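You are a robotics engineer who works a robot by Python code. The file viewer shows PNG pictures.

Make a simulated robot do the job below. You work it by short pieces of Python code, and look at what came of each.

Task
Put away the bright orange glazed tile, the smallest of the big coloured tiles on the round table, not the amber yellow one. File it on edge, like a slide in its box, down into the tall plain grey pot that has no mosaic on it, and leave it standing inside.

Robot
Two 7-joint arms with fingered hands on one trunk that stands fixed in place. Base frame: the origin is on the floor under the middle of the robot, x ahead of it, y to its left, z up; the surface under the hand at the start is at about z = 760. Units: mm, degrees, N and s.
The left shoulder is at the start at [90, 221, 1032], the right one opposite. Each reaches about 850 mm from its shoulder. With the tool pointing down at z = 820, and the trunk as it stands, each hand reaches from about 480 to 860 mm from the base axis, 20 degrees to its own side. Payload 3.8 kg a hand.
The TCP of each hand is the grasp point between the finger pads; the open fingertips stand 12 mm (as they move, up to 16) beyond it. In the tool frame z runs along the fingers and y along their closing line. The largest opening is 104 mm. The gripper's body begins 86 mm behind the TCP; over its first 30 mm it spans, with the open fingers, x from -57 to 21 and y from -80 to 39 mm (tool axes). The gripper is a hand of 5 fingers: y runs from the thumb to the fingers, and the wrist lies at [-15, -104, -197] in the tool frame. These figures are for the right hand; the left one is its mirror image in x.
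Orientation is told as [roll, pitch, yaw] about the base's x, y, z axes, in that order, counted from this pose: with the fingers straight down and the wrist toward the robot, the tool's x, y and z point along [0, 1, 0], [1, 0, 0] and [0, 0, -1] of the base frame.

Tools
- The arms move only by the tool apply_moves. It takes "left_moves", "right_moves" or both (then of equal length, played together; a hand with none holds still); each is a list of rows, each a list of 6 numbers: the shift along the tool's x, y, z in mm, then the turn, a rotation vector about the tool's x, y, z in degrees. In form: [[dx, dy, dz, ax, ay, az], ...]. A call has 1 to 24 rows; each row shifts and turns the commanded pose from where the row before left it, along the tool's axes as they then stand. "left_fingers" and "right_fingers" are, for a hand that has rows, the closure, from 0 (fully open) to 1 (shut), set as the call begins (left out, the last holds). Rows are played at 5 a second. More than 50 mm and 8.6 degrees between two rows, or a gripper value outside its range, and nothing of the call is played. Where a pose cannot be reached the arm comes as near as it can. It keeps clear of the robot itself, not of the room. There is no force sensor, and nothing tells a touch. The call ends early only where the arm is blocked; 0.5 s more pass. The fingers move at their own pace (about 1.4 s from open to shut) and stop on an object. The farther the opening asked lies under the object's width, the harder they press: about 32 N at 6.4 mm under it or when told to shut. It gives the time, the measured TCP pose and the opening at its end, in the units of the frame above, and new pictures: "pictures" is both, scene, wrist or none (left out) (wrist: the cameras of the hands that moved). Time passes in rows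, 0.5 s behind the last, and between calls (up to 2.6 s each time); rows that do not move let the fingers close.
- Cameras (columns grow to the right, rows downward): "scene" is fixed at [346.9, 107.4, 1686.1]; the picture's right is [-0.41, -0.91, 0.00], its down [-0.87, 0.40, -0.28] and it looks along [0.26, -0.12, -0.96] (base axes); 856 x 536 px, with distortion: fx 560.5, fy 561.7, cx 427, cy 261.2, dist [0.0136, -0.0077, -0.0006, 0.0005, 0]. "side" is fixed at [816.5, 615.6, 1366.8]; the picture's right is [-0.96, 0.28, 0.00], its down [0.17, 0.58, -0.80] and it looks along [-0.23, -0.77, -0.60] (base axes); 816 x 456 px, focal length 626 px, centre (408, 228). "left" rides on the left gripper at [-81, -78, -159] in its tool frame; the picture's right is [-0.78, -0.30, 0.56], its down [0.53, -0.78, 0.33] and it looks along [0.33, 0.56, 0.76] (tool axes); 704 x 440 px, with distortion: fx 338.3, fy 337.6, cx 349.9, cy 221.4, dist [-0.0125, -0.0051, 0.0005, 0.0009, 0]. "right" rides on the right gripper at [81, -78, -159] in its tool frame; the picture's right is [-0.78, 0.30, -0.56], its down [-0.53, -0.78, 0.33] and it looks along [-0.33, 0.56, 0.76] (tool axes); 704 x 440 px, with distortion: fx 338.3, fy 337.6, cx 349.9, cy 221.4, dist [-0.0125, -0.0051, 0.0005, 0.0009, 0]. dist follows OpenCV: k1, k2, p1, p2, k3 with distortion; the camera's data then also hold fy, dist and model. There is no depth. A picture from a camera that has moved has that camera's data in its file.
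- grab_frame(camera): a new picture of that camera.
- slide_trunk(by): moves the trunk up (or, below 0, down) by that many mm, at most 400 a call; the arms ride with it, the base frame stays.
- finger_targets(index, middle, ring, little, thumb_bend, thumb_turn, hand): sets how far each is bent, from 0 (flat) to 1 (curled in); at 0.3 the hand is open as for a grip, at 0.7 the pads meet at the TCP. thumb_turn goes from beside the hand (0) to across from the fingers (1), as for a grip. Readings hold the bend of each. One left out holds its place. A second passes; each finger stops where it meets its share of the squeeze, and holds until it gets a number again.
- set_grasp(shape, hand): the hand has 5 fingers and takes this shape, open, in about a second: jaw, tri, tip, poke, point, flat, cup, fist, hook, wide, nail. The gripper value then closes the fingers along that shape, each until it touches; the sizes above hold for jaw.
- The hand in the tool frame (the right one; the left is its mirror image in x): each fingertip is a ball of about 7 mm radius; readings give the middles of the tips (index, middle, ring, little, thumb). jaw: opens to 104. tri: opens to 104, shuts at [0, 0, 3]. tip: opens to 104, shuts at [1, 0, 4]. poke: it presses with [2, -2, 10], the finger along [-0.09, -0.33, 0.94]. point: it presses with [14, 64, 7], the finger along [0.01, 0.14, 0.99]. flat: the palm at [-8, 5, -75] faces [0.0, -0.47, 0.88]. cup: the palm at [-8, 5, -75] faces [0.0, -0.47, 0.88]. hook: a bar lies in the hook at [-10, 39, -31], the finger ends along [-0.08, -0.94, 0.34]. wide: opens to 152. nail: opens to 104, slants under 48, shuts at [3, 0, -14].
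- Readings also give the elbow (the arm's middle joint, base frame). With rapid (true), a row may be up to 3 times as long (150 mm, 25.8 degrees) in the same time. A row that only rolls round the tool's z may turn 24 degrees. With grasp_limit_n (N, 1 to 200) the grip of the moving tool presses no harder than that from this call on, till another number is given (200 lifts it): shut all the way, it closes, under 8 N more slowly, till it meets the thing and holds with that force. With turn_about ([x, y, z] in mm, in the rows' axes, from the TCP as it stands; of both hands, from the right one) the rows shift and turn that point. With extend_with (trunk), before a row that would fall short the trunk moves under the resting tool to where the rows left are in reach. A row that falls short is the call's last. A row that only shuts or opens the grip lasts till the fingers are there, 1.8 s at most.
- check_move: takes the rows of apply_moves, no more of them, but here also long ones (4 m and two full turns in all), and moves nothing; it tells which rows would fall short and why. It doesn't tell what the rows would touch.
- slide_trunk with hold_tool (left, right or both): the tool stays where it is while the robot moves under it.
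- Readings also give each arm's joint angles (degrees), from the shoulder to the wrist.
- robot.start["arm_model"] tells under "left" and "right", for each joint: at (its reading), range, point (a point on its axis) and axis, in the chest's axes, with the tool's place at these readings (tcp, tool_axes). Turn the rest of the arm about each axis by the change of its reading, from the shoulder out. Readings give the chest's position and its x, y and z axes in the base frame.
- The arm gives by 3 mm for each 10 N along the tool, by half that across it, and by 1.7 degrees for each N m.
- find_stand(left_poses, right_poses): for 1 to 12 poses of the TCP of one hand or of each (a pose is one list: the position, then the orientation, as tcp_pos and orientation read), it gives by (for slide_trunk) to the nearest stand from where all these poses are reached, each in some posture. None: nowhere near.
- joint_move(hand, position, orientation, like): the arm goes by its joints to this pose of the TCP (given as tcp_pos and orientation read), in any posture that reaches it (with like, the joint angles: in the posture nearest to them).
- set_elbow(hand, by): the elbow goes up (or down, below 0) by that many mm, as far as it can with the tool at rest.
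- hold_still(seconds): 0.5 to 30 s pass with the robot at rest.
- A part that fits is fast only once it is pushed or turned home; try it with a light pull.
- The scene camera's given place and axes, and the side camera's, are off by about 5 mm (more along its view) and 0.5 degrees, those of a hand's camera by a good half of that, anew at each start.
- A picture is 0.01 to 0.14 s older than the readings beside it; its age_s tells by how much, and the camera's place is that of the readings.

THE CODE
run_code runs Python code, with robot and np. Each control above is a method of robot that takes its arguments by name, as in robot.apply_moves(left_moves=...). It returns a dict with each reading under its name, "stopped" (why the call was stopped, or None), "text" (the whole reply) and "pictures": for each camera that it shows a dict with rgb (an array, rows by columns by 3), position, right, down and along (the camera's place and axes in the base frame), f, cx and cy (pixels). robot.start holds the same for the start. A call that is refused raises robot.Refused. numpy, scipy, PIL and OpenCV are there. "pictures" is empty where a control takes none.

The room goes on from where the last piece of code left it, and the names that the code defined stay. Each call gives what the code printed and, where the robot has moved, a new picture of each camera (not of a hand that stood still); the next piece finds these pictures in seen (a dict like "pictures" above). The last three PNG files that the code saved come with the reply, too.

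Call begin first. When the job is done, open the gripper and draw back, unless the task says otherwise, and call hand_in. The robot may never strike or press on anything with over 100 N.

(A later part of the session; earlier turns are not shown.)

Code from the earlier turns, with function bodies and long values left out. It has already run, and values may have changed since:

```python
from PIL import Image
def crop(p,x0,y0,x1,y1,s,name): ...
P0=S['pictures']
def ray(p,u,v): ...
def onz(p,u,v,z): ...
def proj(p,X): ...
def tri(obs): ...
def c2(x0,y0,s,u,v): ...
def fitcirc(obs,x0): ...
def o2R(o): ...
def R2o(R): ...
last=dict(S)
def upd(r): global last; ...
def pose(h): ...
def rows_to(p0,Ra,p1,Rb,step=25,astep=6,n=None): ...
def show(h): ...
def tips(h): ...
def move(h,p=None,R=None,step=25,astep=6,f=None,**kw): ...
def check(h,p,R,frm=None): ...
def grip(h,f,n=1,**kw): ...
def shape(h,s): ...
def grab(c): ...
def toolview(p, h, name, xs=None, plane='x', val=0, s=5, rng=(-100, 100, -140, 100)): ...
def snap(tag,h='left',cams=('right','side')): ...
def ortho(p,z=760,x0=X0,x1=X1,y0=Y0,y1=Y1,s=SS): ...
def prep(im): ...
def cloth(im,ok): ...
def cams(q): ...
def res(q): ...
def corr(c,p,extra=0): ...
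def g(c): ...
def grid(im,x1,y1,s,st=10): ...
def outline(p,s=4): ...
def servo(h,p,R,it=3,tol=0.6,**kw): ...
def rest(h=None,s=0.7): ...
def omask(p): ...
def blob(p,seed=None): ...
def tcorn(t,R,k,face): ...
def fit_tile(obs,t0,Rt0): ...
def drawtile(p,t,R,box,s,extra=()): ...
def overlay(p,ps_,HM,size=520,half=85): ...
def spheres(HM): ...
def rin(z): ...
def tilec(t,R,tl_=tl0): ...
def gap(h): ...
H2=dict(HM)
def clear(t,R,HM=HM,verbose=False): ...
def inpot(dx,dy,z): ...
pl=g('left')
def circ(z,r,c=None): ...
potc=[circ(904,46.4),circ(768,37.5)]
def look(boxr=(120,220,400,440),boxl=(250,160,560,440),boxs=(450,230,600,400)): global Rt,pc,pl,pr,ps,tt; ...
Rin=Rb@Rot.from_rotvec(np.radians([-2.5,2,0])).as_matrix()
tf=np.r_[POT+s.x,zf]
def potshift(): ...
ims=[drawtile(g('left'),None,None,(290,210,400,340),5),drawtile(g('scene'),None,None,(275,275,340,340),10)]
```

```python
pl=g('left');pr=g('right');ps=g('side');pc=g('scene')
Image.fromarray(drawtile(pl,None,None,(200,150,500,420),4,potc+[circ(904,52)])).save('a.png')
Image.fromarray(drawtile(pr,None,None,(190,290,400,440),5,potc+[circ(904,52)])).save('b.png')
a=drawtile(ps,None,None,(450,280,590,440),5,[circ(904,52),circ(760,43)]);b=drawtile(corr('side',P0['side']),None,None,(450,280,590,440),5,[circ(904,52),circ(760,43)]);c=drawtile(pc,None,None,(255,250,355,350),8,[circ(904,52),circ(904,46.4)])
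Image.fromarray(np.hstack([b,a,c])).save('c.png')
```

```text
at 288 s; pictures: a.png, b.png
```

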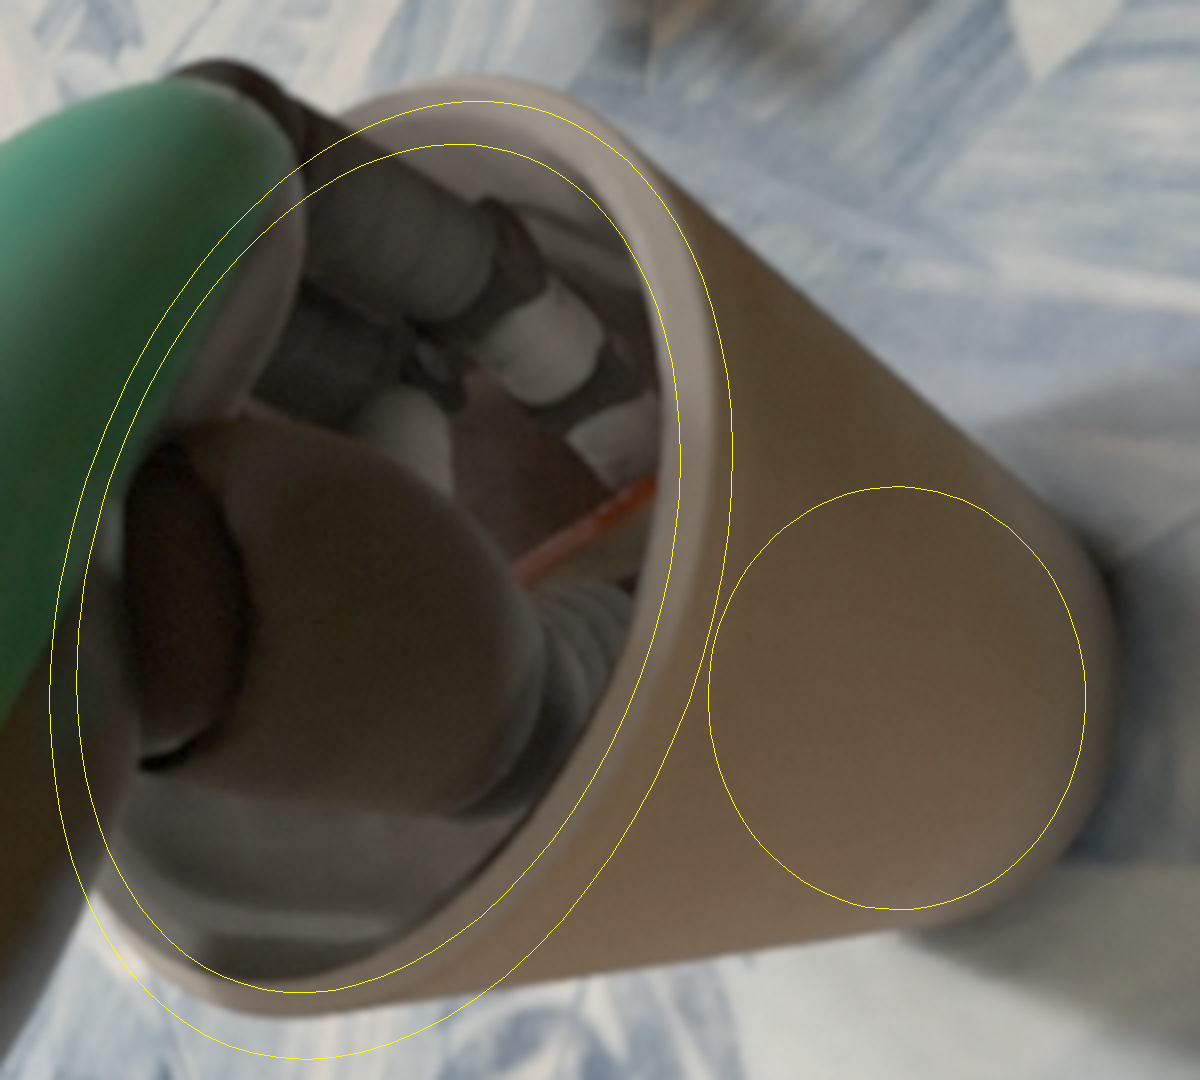

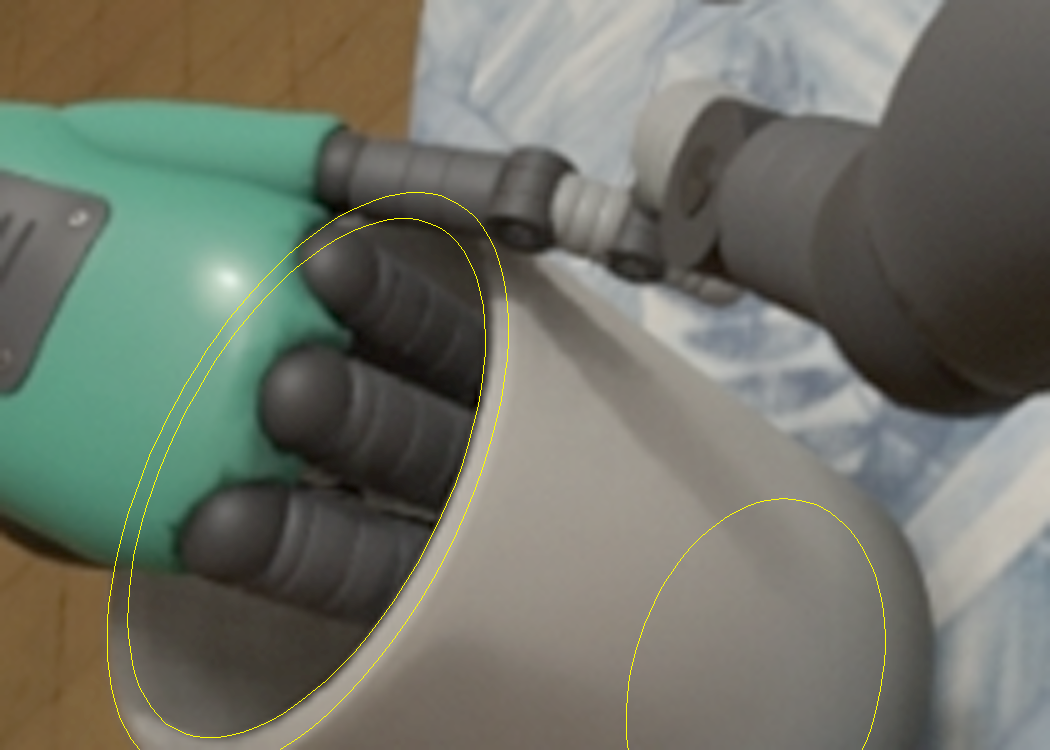

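```python
def pair():
    return np.hstack([drawtile(g('left'),None,None,(290,210,420,340),4),drawtile(g('scene'),None,None,(275,275,340,340),8),drawtile(g('side'),None,None,(450,305,580,435),4,[circ(904,52),circ(760,43)])])
ims=[pair()]
upd(robot.finger_targets(index=0.665,hand='left'));rest('left',1.5);tips('left');print(gap('left'),potshift());ims.append(pair())
if gap('left')>19.5:
    move('left',np.r_[tf[:2]+[1.5,-0.5],855],Rin,step=1.5);print(potshift());ims.append(pair())
Image.fromarray(np.vstack(ims)).save('d.png')
```

```text
left pos [575.0, 188.3, 850.3] ori [2.2, -2.4, -90.2] w 6.8 q [74.3, 43.9, -40.0, 84.7, 97.2, -90.8, -58.4] elbow [294.1, 409.9, 934.4]
left fingers bend [0.66, 1.0, 1.0, 0.12, 0.69, 1.0] tips [[-6.3, 12.1, 3.6], [8.5, -2.0, -58.1], [25.1, -3.0, -65.8], [51.2, 69.3, -31.8], [-3.6, -8.5, 2.6]] w 6.8
20.8 [[-0.25, -1.4], [0.22, -2.57], [-0.69, -2.12]]
left pos [574.1, 188.7, 854.3] ori [2.2, -2.4, -90.2] w 6.8 q [74.8, 43.8, -39.9, 84.8, 97.3, -91.2, -58.0] elbow [291.1, 412.2, 935.7]
[[-0.21, -1.38], [-0.04, -2.61], [-0.68, -2.12]]
at 291 s; pictures: scene, left, side, d.png
```

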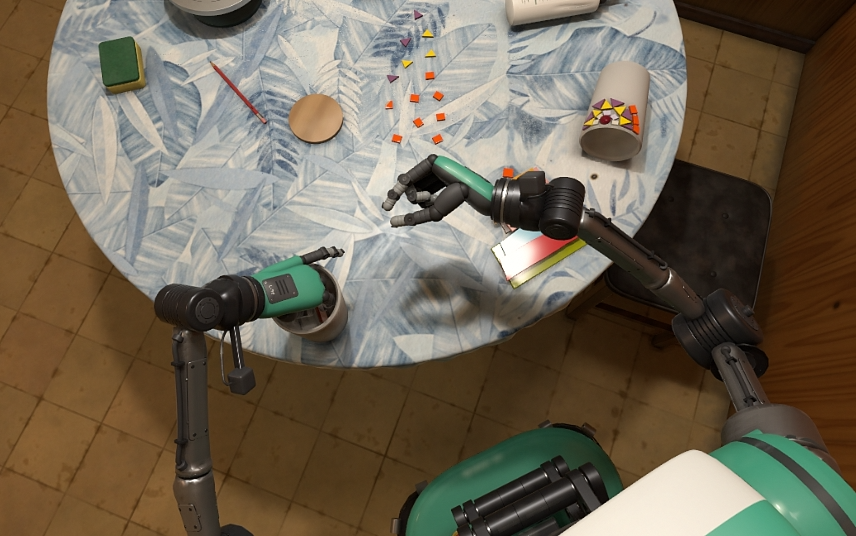

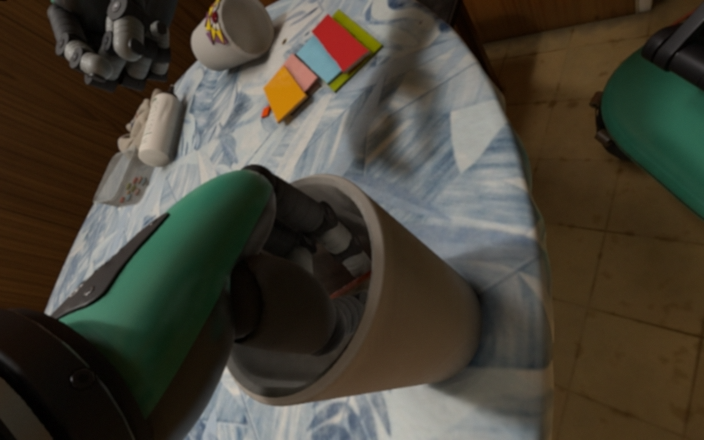

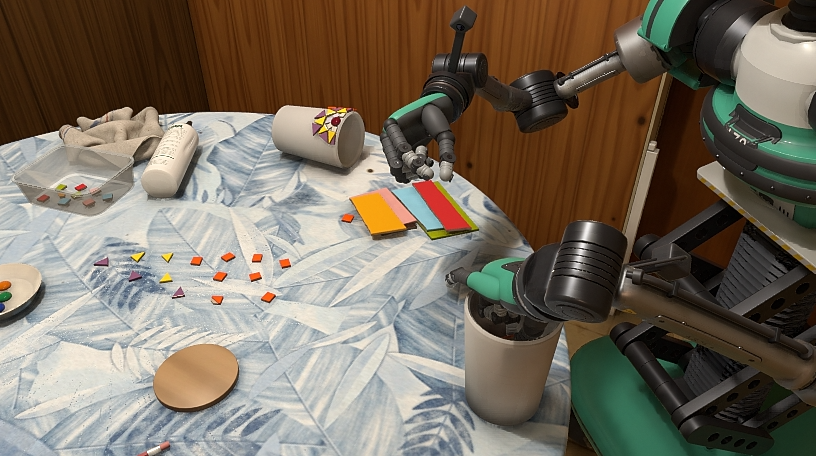

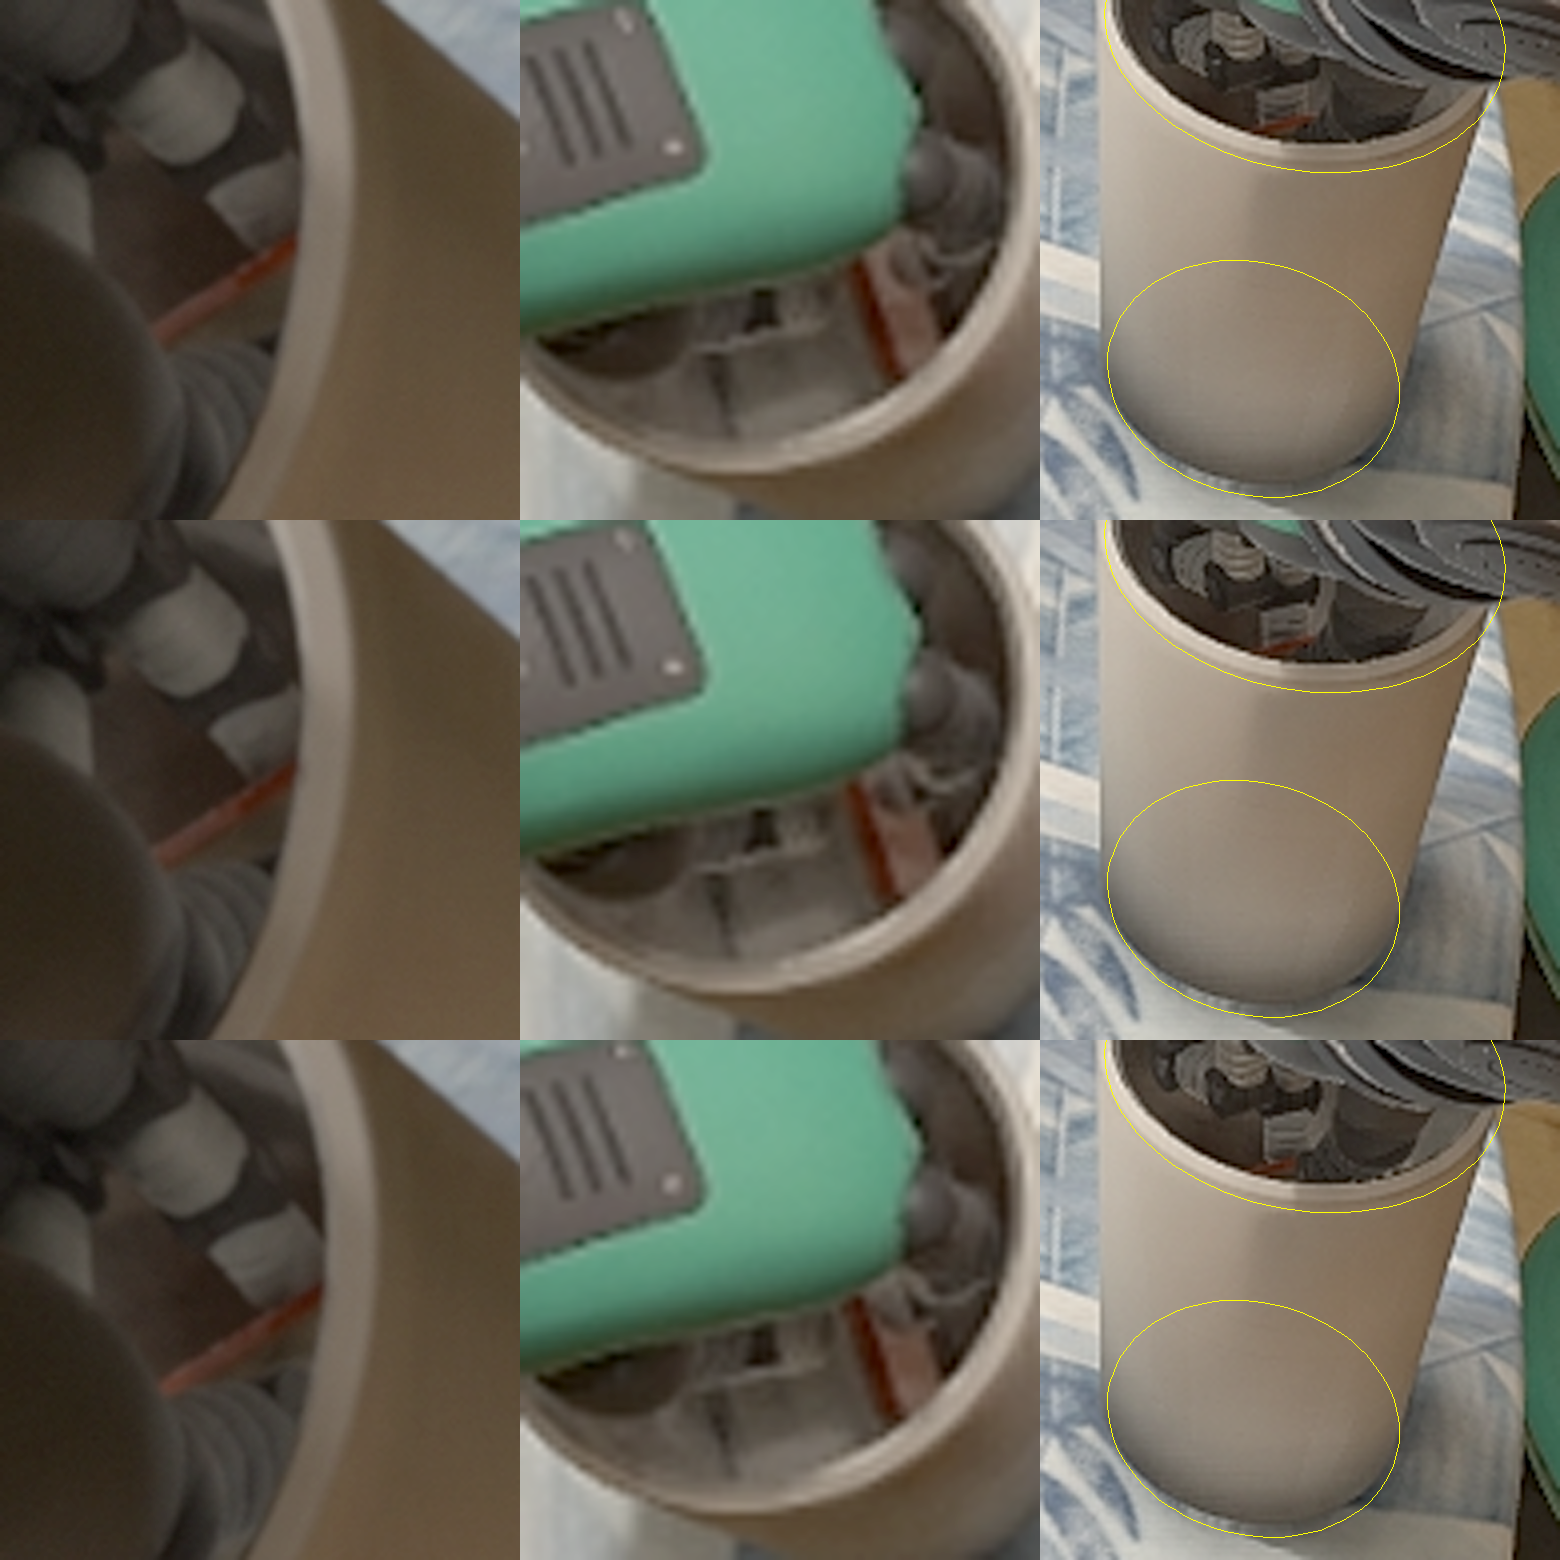

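```python
ims=[]
for z in (859,864,872):
    move('left',np.r_[tf[:2]+[1.5,-1.2],z],Rin,step=1.0 if z<870 else 2);print(potshift());ims.append(pair())
Image.fromarray(np.vstack(ims)).save('e.png')
```

```text
left pos [574.7, 188.1, 859.8] ori [2.2, -2.4, -90.2] w 6.8 q [75.2, 43.7, -39.8, 84.9, 97.4, -91.6, -57.4] elbow [294.5, 409.3, 938.4]
[[-0.3, -1.5], [-0.18, -2.59], [-0.67, -2.15]]
left pos [574.5, 187.3, 864.1] ori [2.2, -2.4, -90.2] w 6.8 q [75.7, 43.6, -39.6, 84.8, 97.6, -92.0, -57.2] elbow [294.3, 409.5, 934.2]
[[-0.33, -1.48], [-0.17, -2.59], [-0.69, -2.14]]
left pos [573.8, 187.4, 871.3] ori [2.2, -2.4, -90.2] w 6.8 q [76.5, 43.5, -39.4, 84.8, 97.8, -92.7, -56.5] elbow [298.8, 410.5, 940.2]
[[-0.26, -1.49], [-0.49, -2.62], [-0.69, -2.15]]
at 295 s; pictures: scene, left, side, e.png
```

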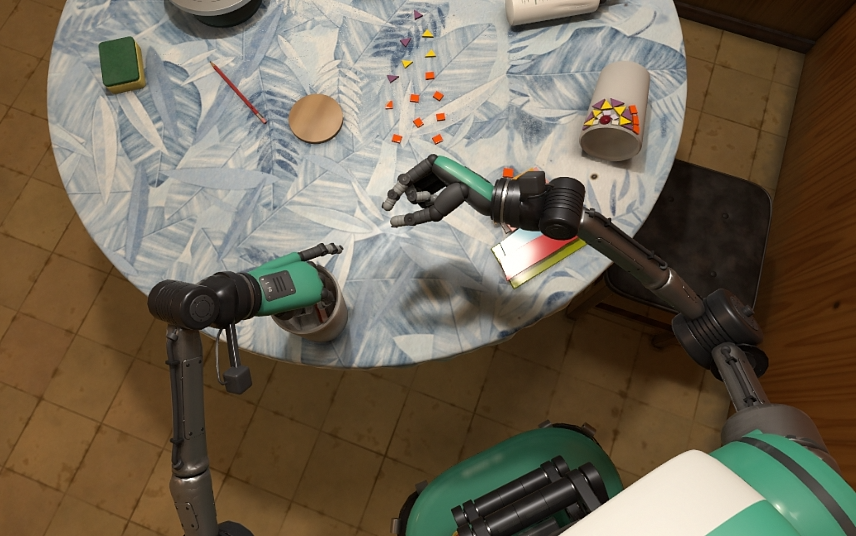

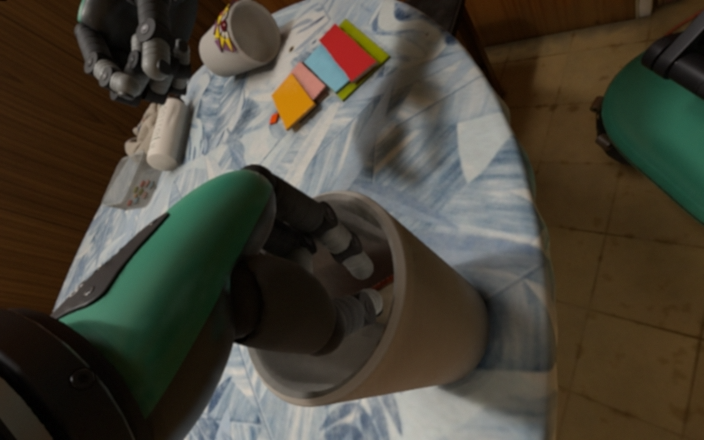

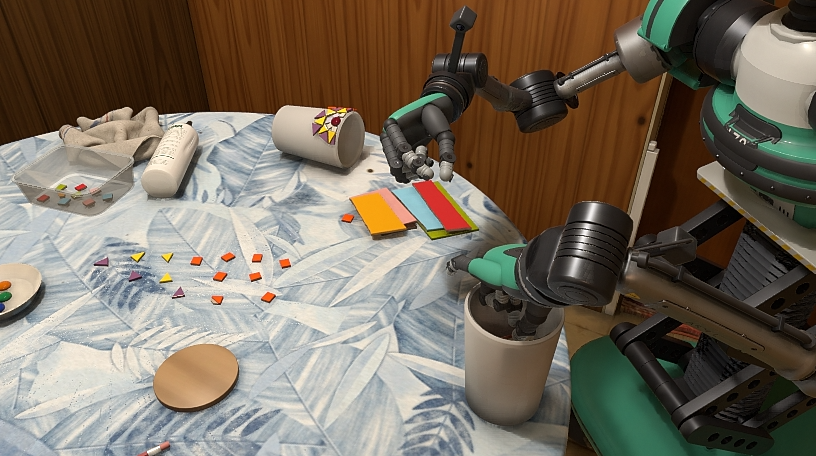

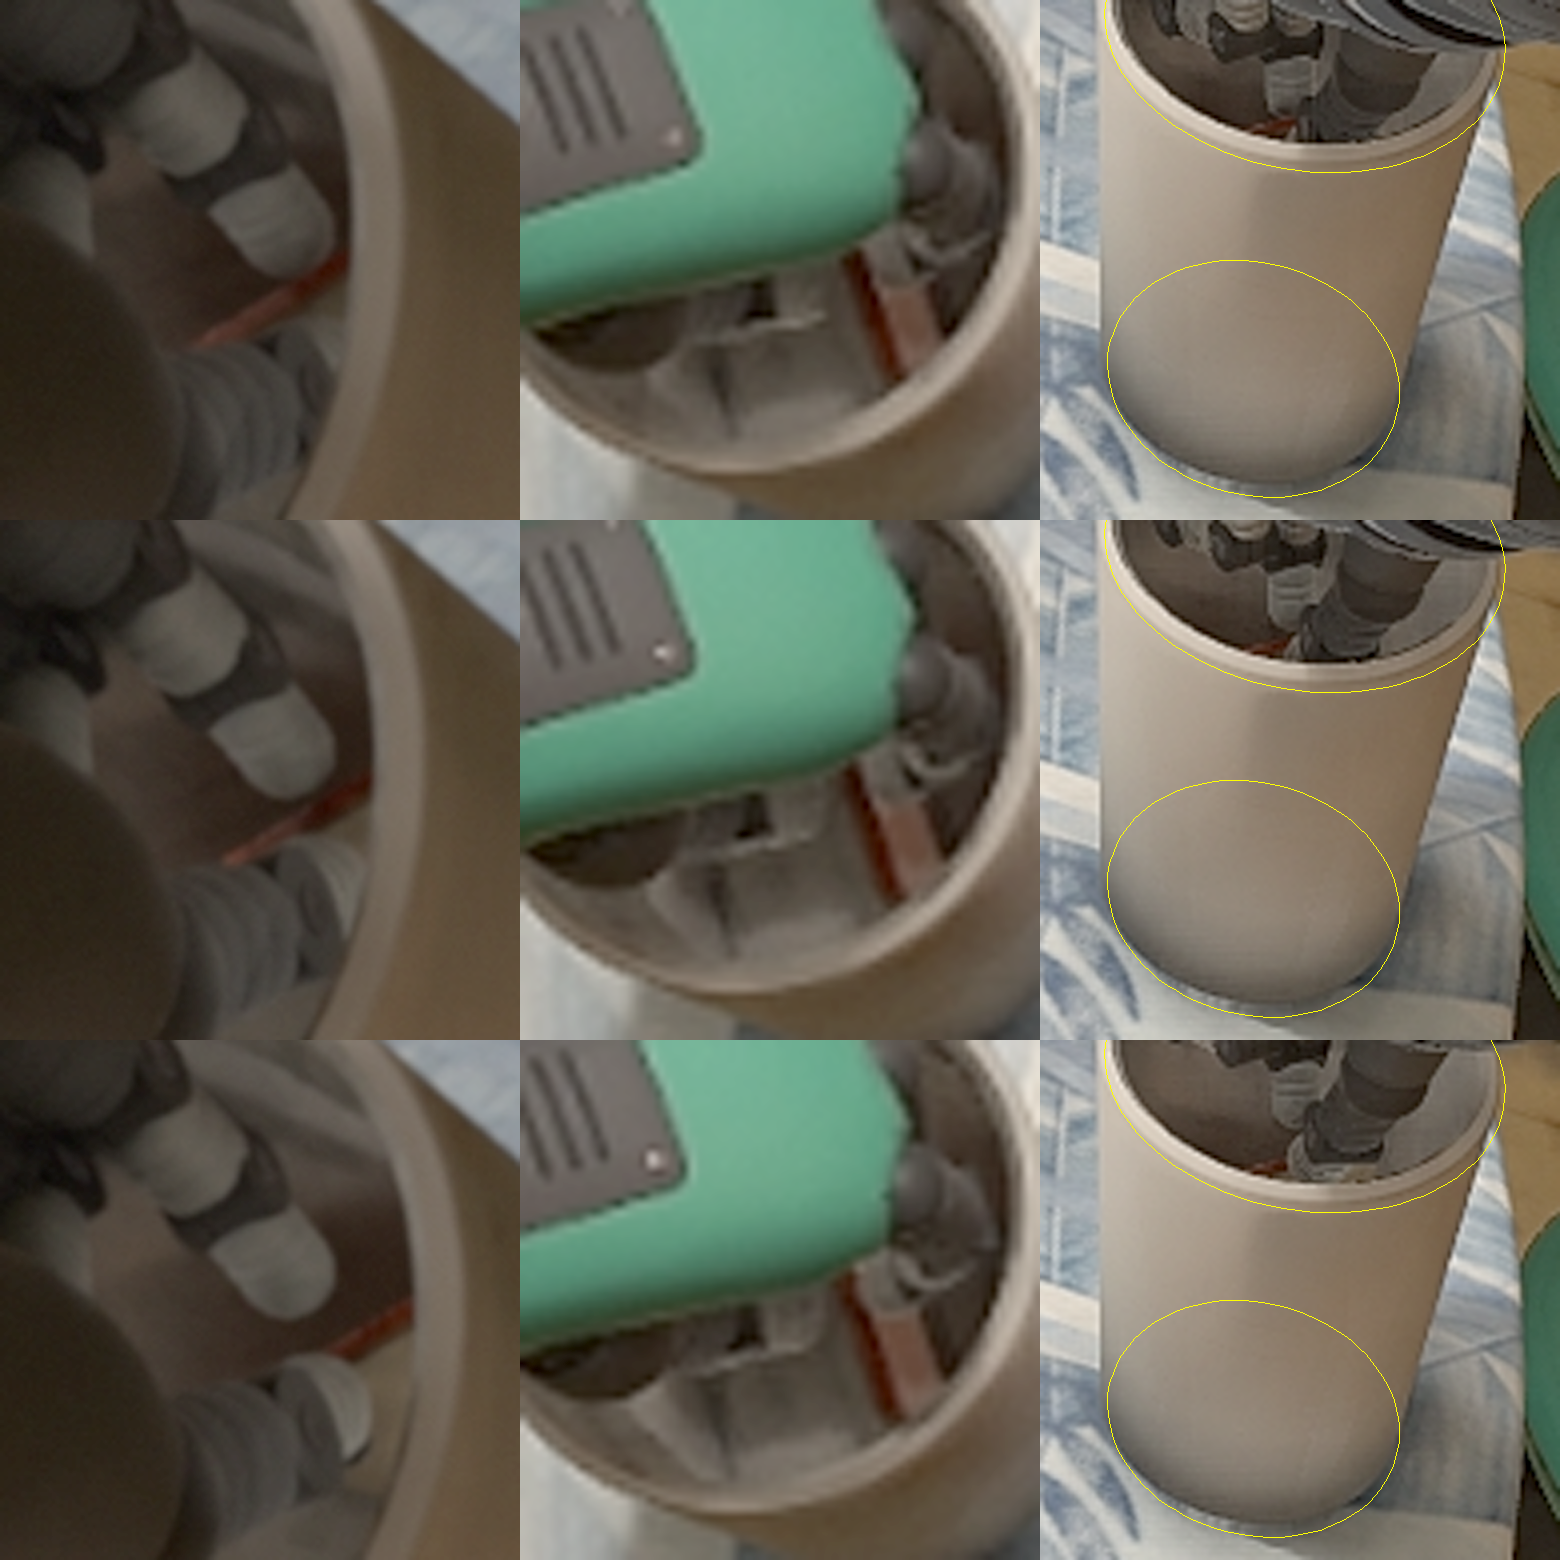

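```python
move('left',np.r_[tf[:2]+[1.5,-1.5],900],Rin,step=4);print(potshift())
move('left',np.r_[tf[:2]+[1.5,-1.5],965],Rin,step=10);print(potshift())
move('left',[650,150,1000],o2R([0,0,-60]),step=15,astep=4)
rest('left',3)
pl=g('left');pc=g('scene');ps=g('side')
POT=np.array([577.5,190]);potc=[circ(904,46.4),circ(768,37.5)]
uv=proj(pl,np.r_[POT,850])[0].astype(int);print(uv)
x0=int(np.clip(uv[0]-110,0,484));y0=int(np.clip(uv[1]-100,0,240))
Image.fromarray(drawtile(pl,None,None,(x0,y0,x0+220,y0+200),5,potc)).save('f.png');print(x0,y0)
Image.fromarray(drawtile(pc,None,None,(260,255,355,350),10,potc)).save('g.png')
```

```text
left pos [574.1, 187.1, 900.2] ori [2.2, -2.4, -90.2] w 6.8 q [79.8, 42.5, -38.7, 83.8, 98.4, -95.5, -54.7] elbow [307.8, 404.5, 953.6]
[[-0.07, -1.35], [-0.89, -2.72], [-0.68, -2.15]]
left pos [573.5, 187.4, 965.6] ori [2.3, -2.3, -90.2] w 6.8 q [88.5, 40.5, -38.9, 80.2, 100.6, -100.9, -50.9] elbow [322.0, 396.6, 980.8]
[[0.02, -1.31], [-1.18, -2.75], [-0.72, -2.15]]
left pos [648.3, 148.9, 999.2] ori [0.0, -0.2, -60.1] w 6.8 q [98.8, 30.9, -44.7, 69.2, 84.3, -92.2, -26.0] elbow [352.1, 352.6, 1018.5]
left pos [646.4, 148.8, 1000.0] ori [-0.1, 0.0, -60.0] w 6.8 q [98.7, 30.9, -44.6, 69.4, 84.4, -92.3, -25.8] elbow [352.1, 352.6, 1018.5]
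[534 382]
424 240
at 304 s; pictures: scene, left, side, f.png, g.png
```

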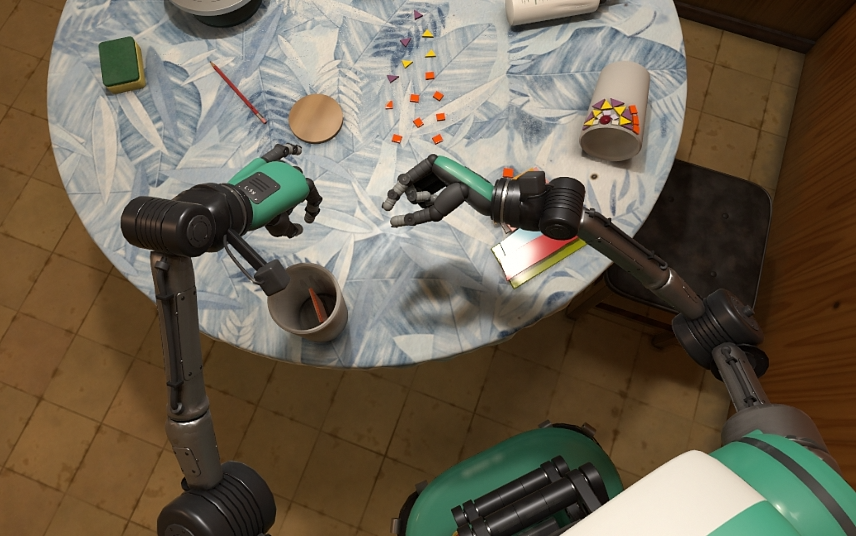

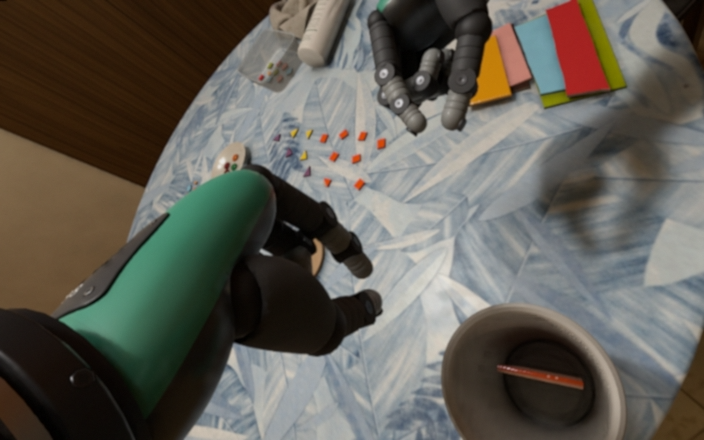

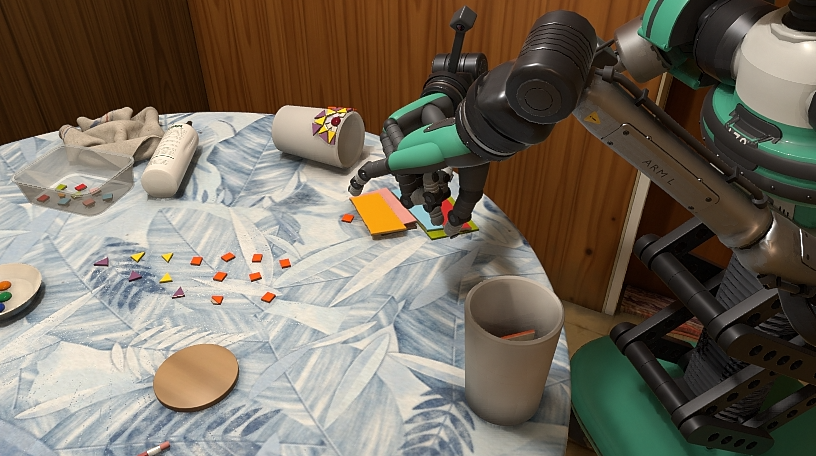

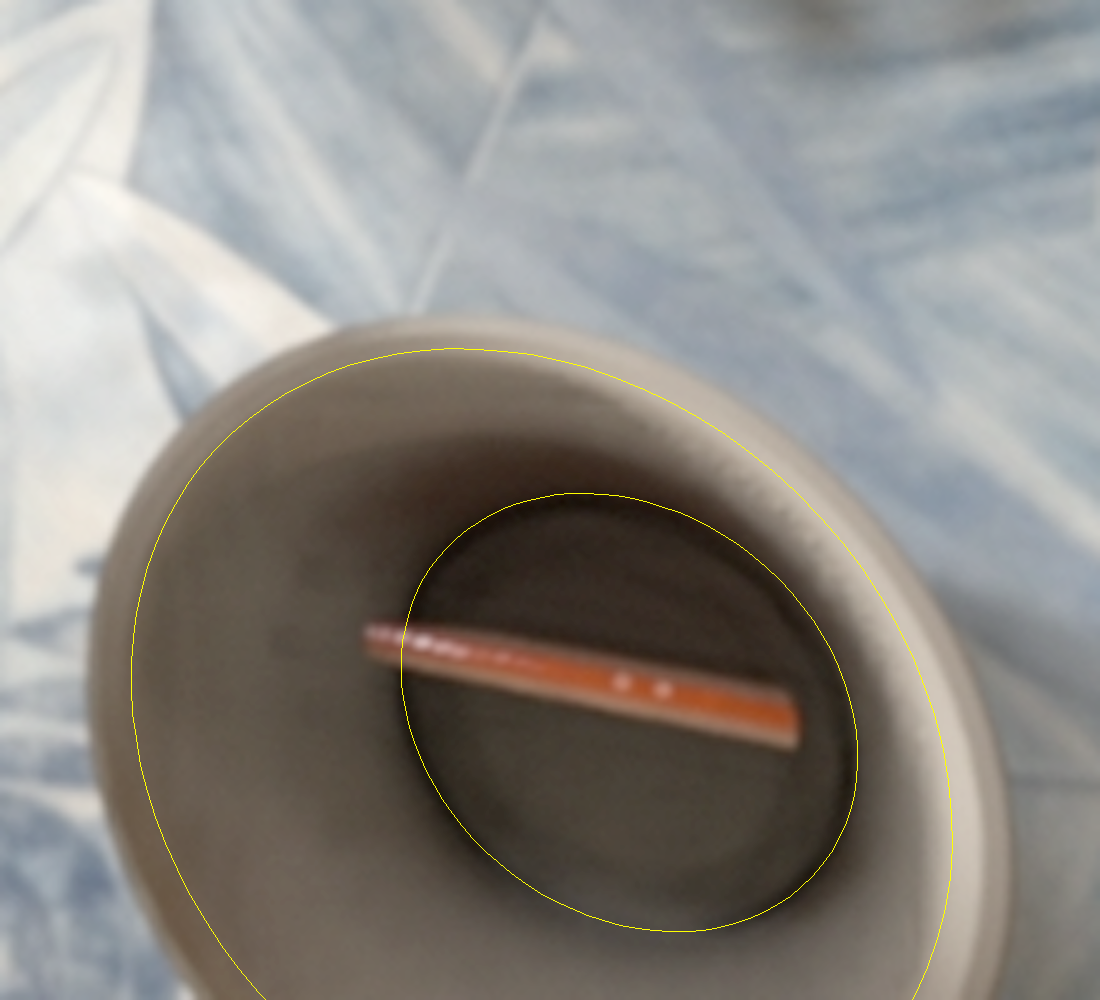

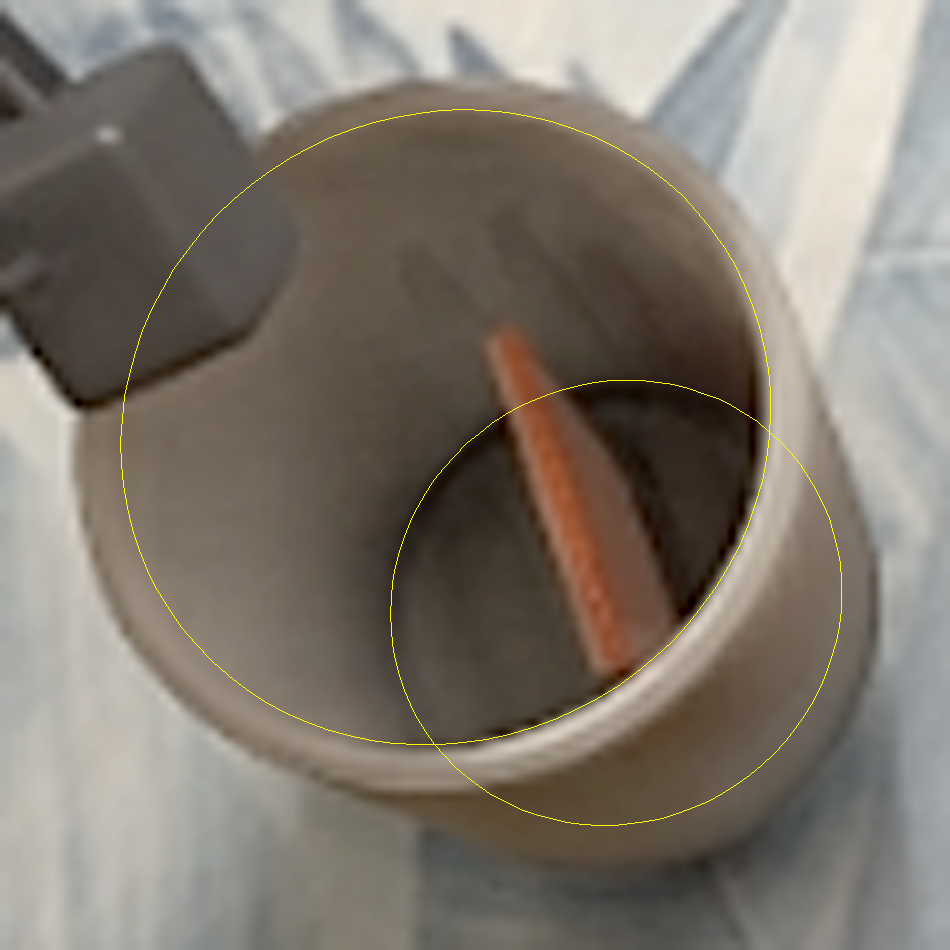

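```python
move('right',[560,-200,1030],o2R([20,0,0]),step=20,astep=4)
move('left',[620,330,1030],o2R([0,0,0]),step=20,astep=5)
shape('left','jaw');grip('left',0.0);shape('right','jaw');grip('right',0.0)
rest(None,10)
pc=g('scene');ps=g('side');pl=g('left')
print(potshift())
Image.fromarray(np.vstack([P0['side']['rgb'],ps['rgb']])).save('h.png')
Image.fromarray(np.hstack([drawtile(pc,None,None,(260,255,355,350),8),drawtile(ps,None,None,(465,265,560,360),8)])).save('i.png')
```

```text
right pos [559.9, -201.1, 1029.5] ori [19.7, 0.2, -0.4] w 8.4 q [86.2, 53.4, -32.9, 108.5, 74.2, -93.7, 49.5] elbow [275.4, -444.8, 990.3]
left pos [617.5, 329.7, 1029.7] ori [-0.1, 0.2, 0.1] w 6.8 q [96.4, 54.6, -42.6, 89.7, 64.9, -95.8, 23.1] elbow [274.8, 449.7, 1021.5]
left jaw bend [0.33, 0.33, 0.34, 0.26, 0.33, 0.98] tips [[-5.7, 53.4, 3.9], [10.7, 55.0, 2.9], [26.6, 54.3, 0.4], [43.9, 60.5, -21.2], [0.1, -58.0, 2.2]] w 96.9
left jaw bend [0.32, 0.3, 0.3, 0.33, 0.34, 0.97] tips [[-5.8, 55.6, 3.8], [10.3, 58.6, 4.3], [27.1, 60.5, -0.3], [41.4, 53.8, -16.3], [0.7, -59.5, 2.0]] w 97.6
right jaw bend [0.33, 0.32, 0.37, 0.41, 0.33, 0.98] tips [[6.6, 53.9, 4.0], [-11.4, 55.6, 4.7], [-28.5, 49.9, 2.6], [-43.1, 47.4, -13.8], [0.5, -58.1, 1.8]] w 97.4
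right jaw bend [0.33, 0.3, 0.3, 0.31, 0.3, 0.97] tips [[6.6, 53.9, 4.0], [-10.9, 59.7, 4.2], [-27.1, 60.1, -0.1], [-43.5, 55.8, -17.7], [-0.1, -59.4, 2.0]] w 102.9
[[-4.61, -8.73], [1.87, -3.13], [-0.7, -2.16]]
at 323 s; pictures: scene, right, left, side, h.png, i.png
```

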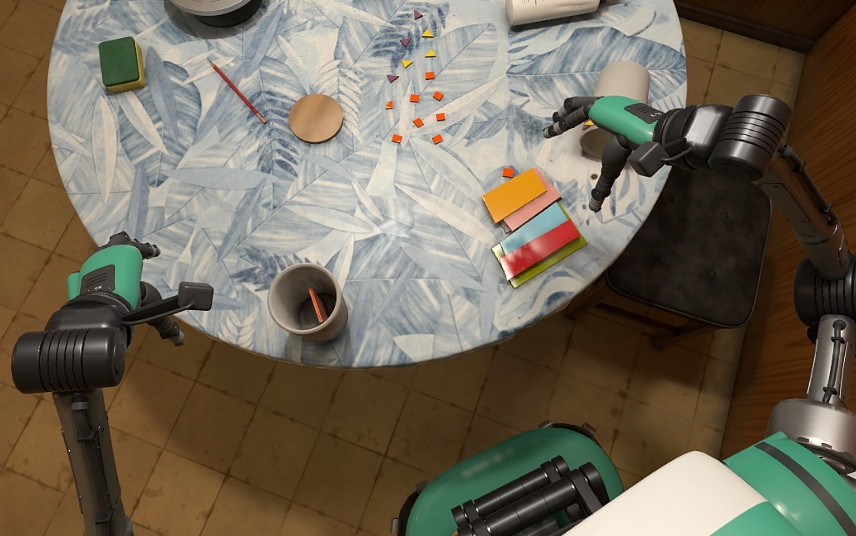

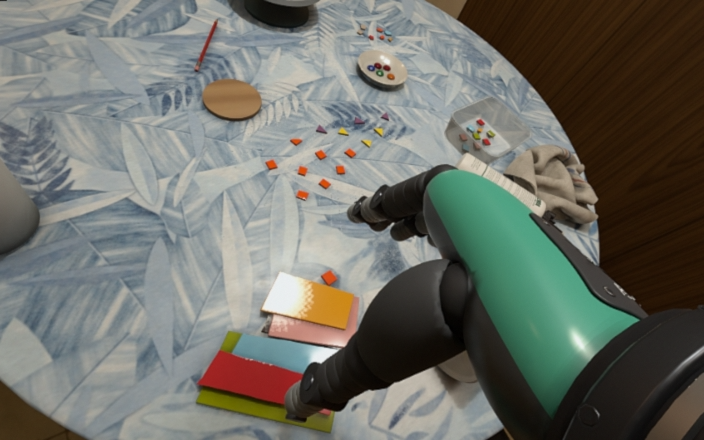

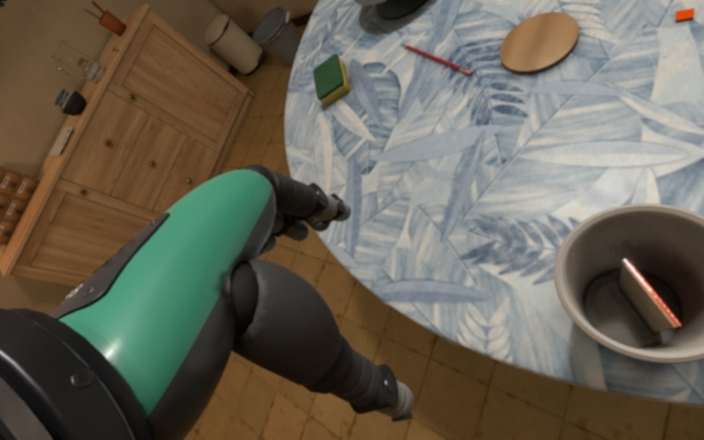

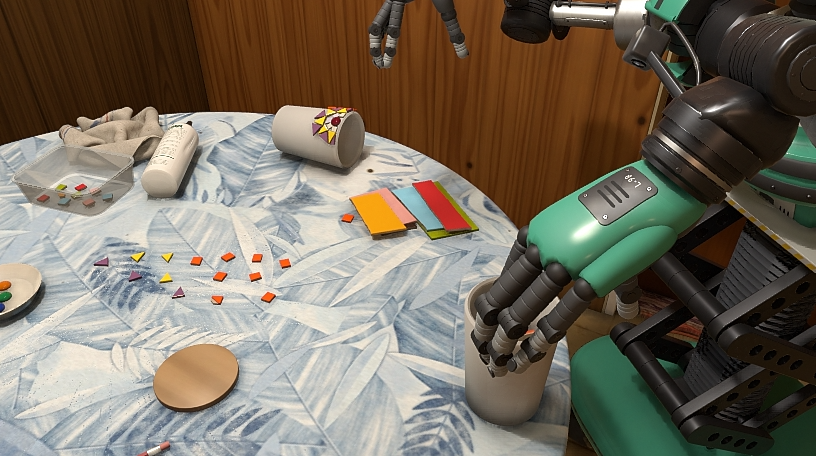

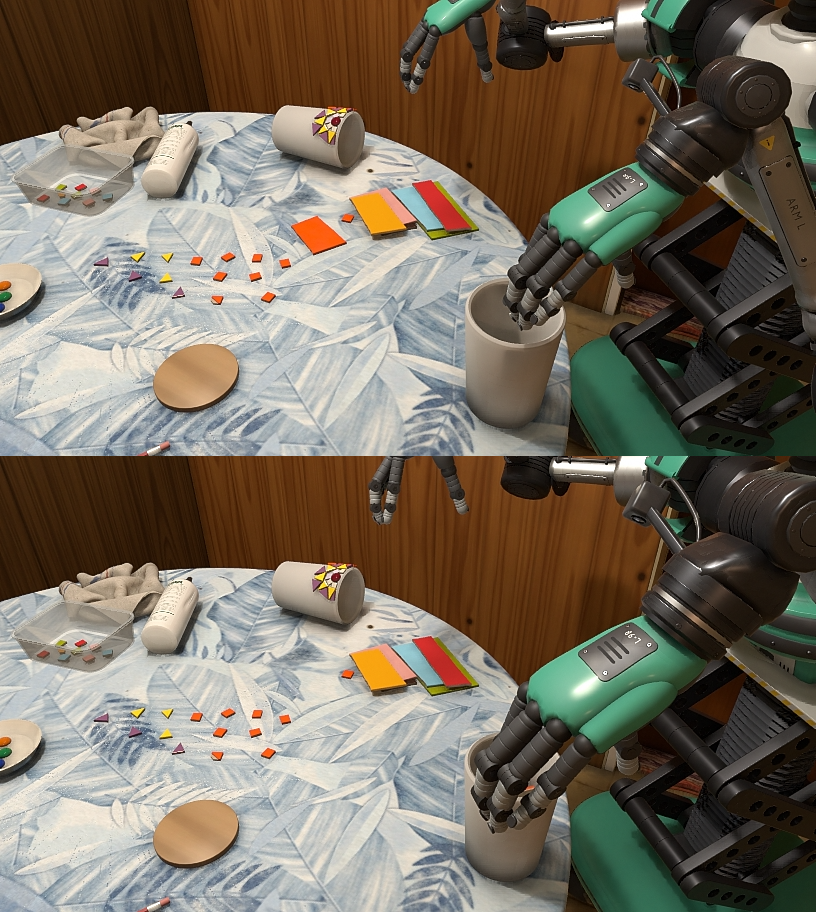

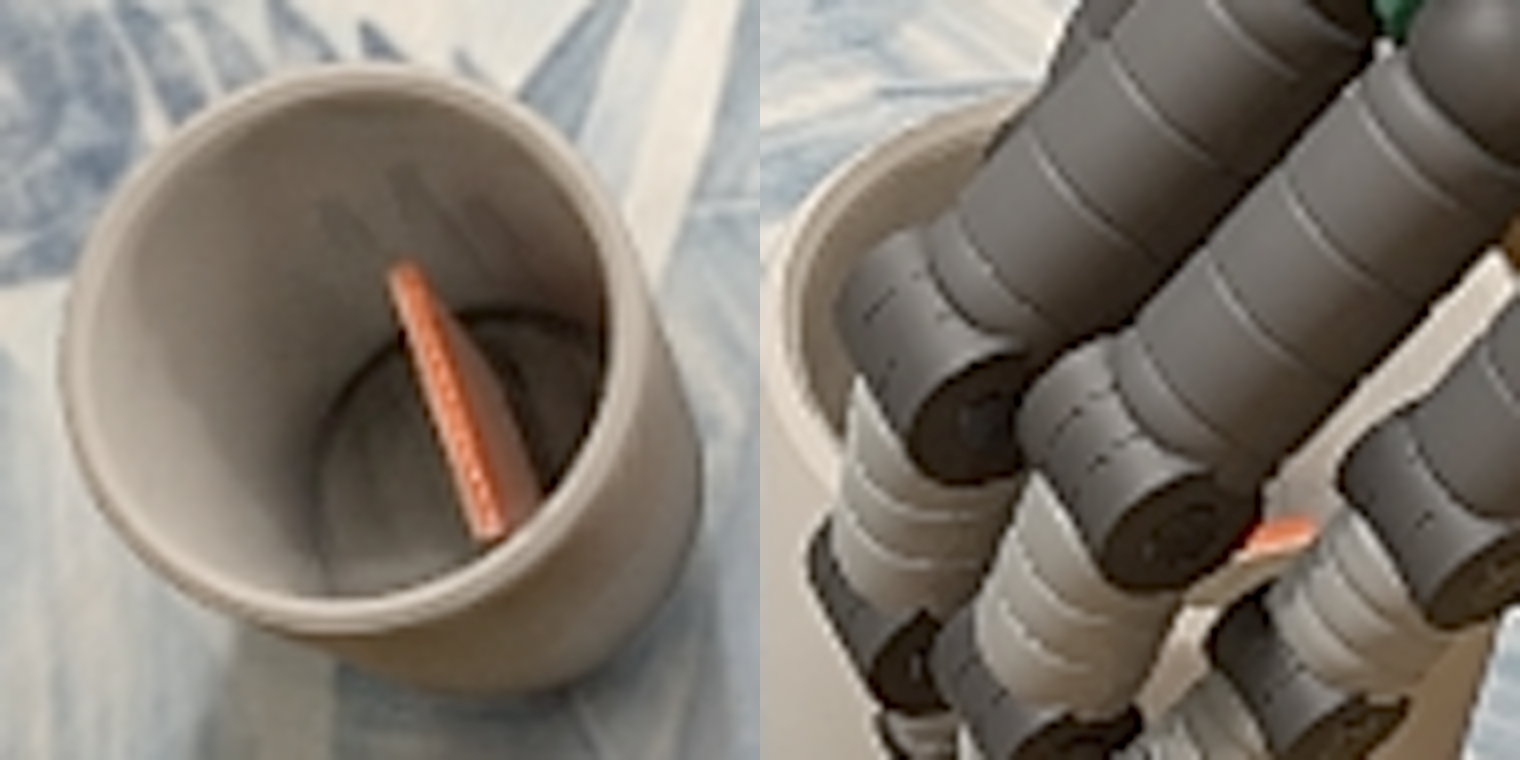

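Request:
hand_in()

```text
Handed in.
```

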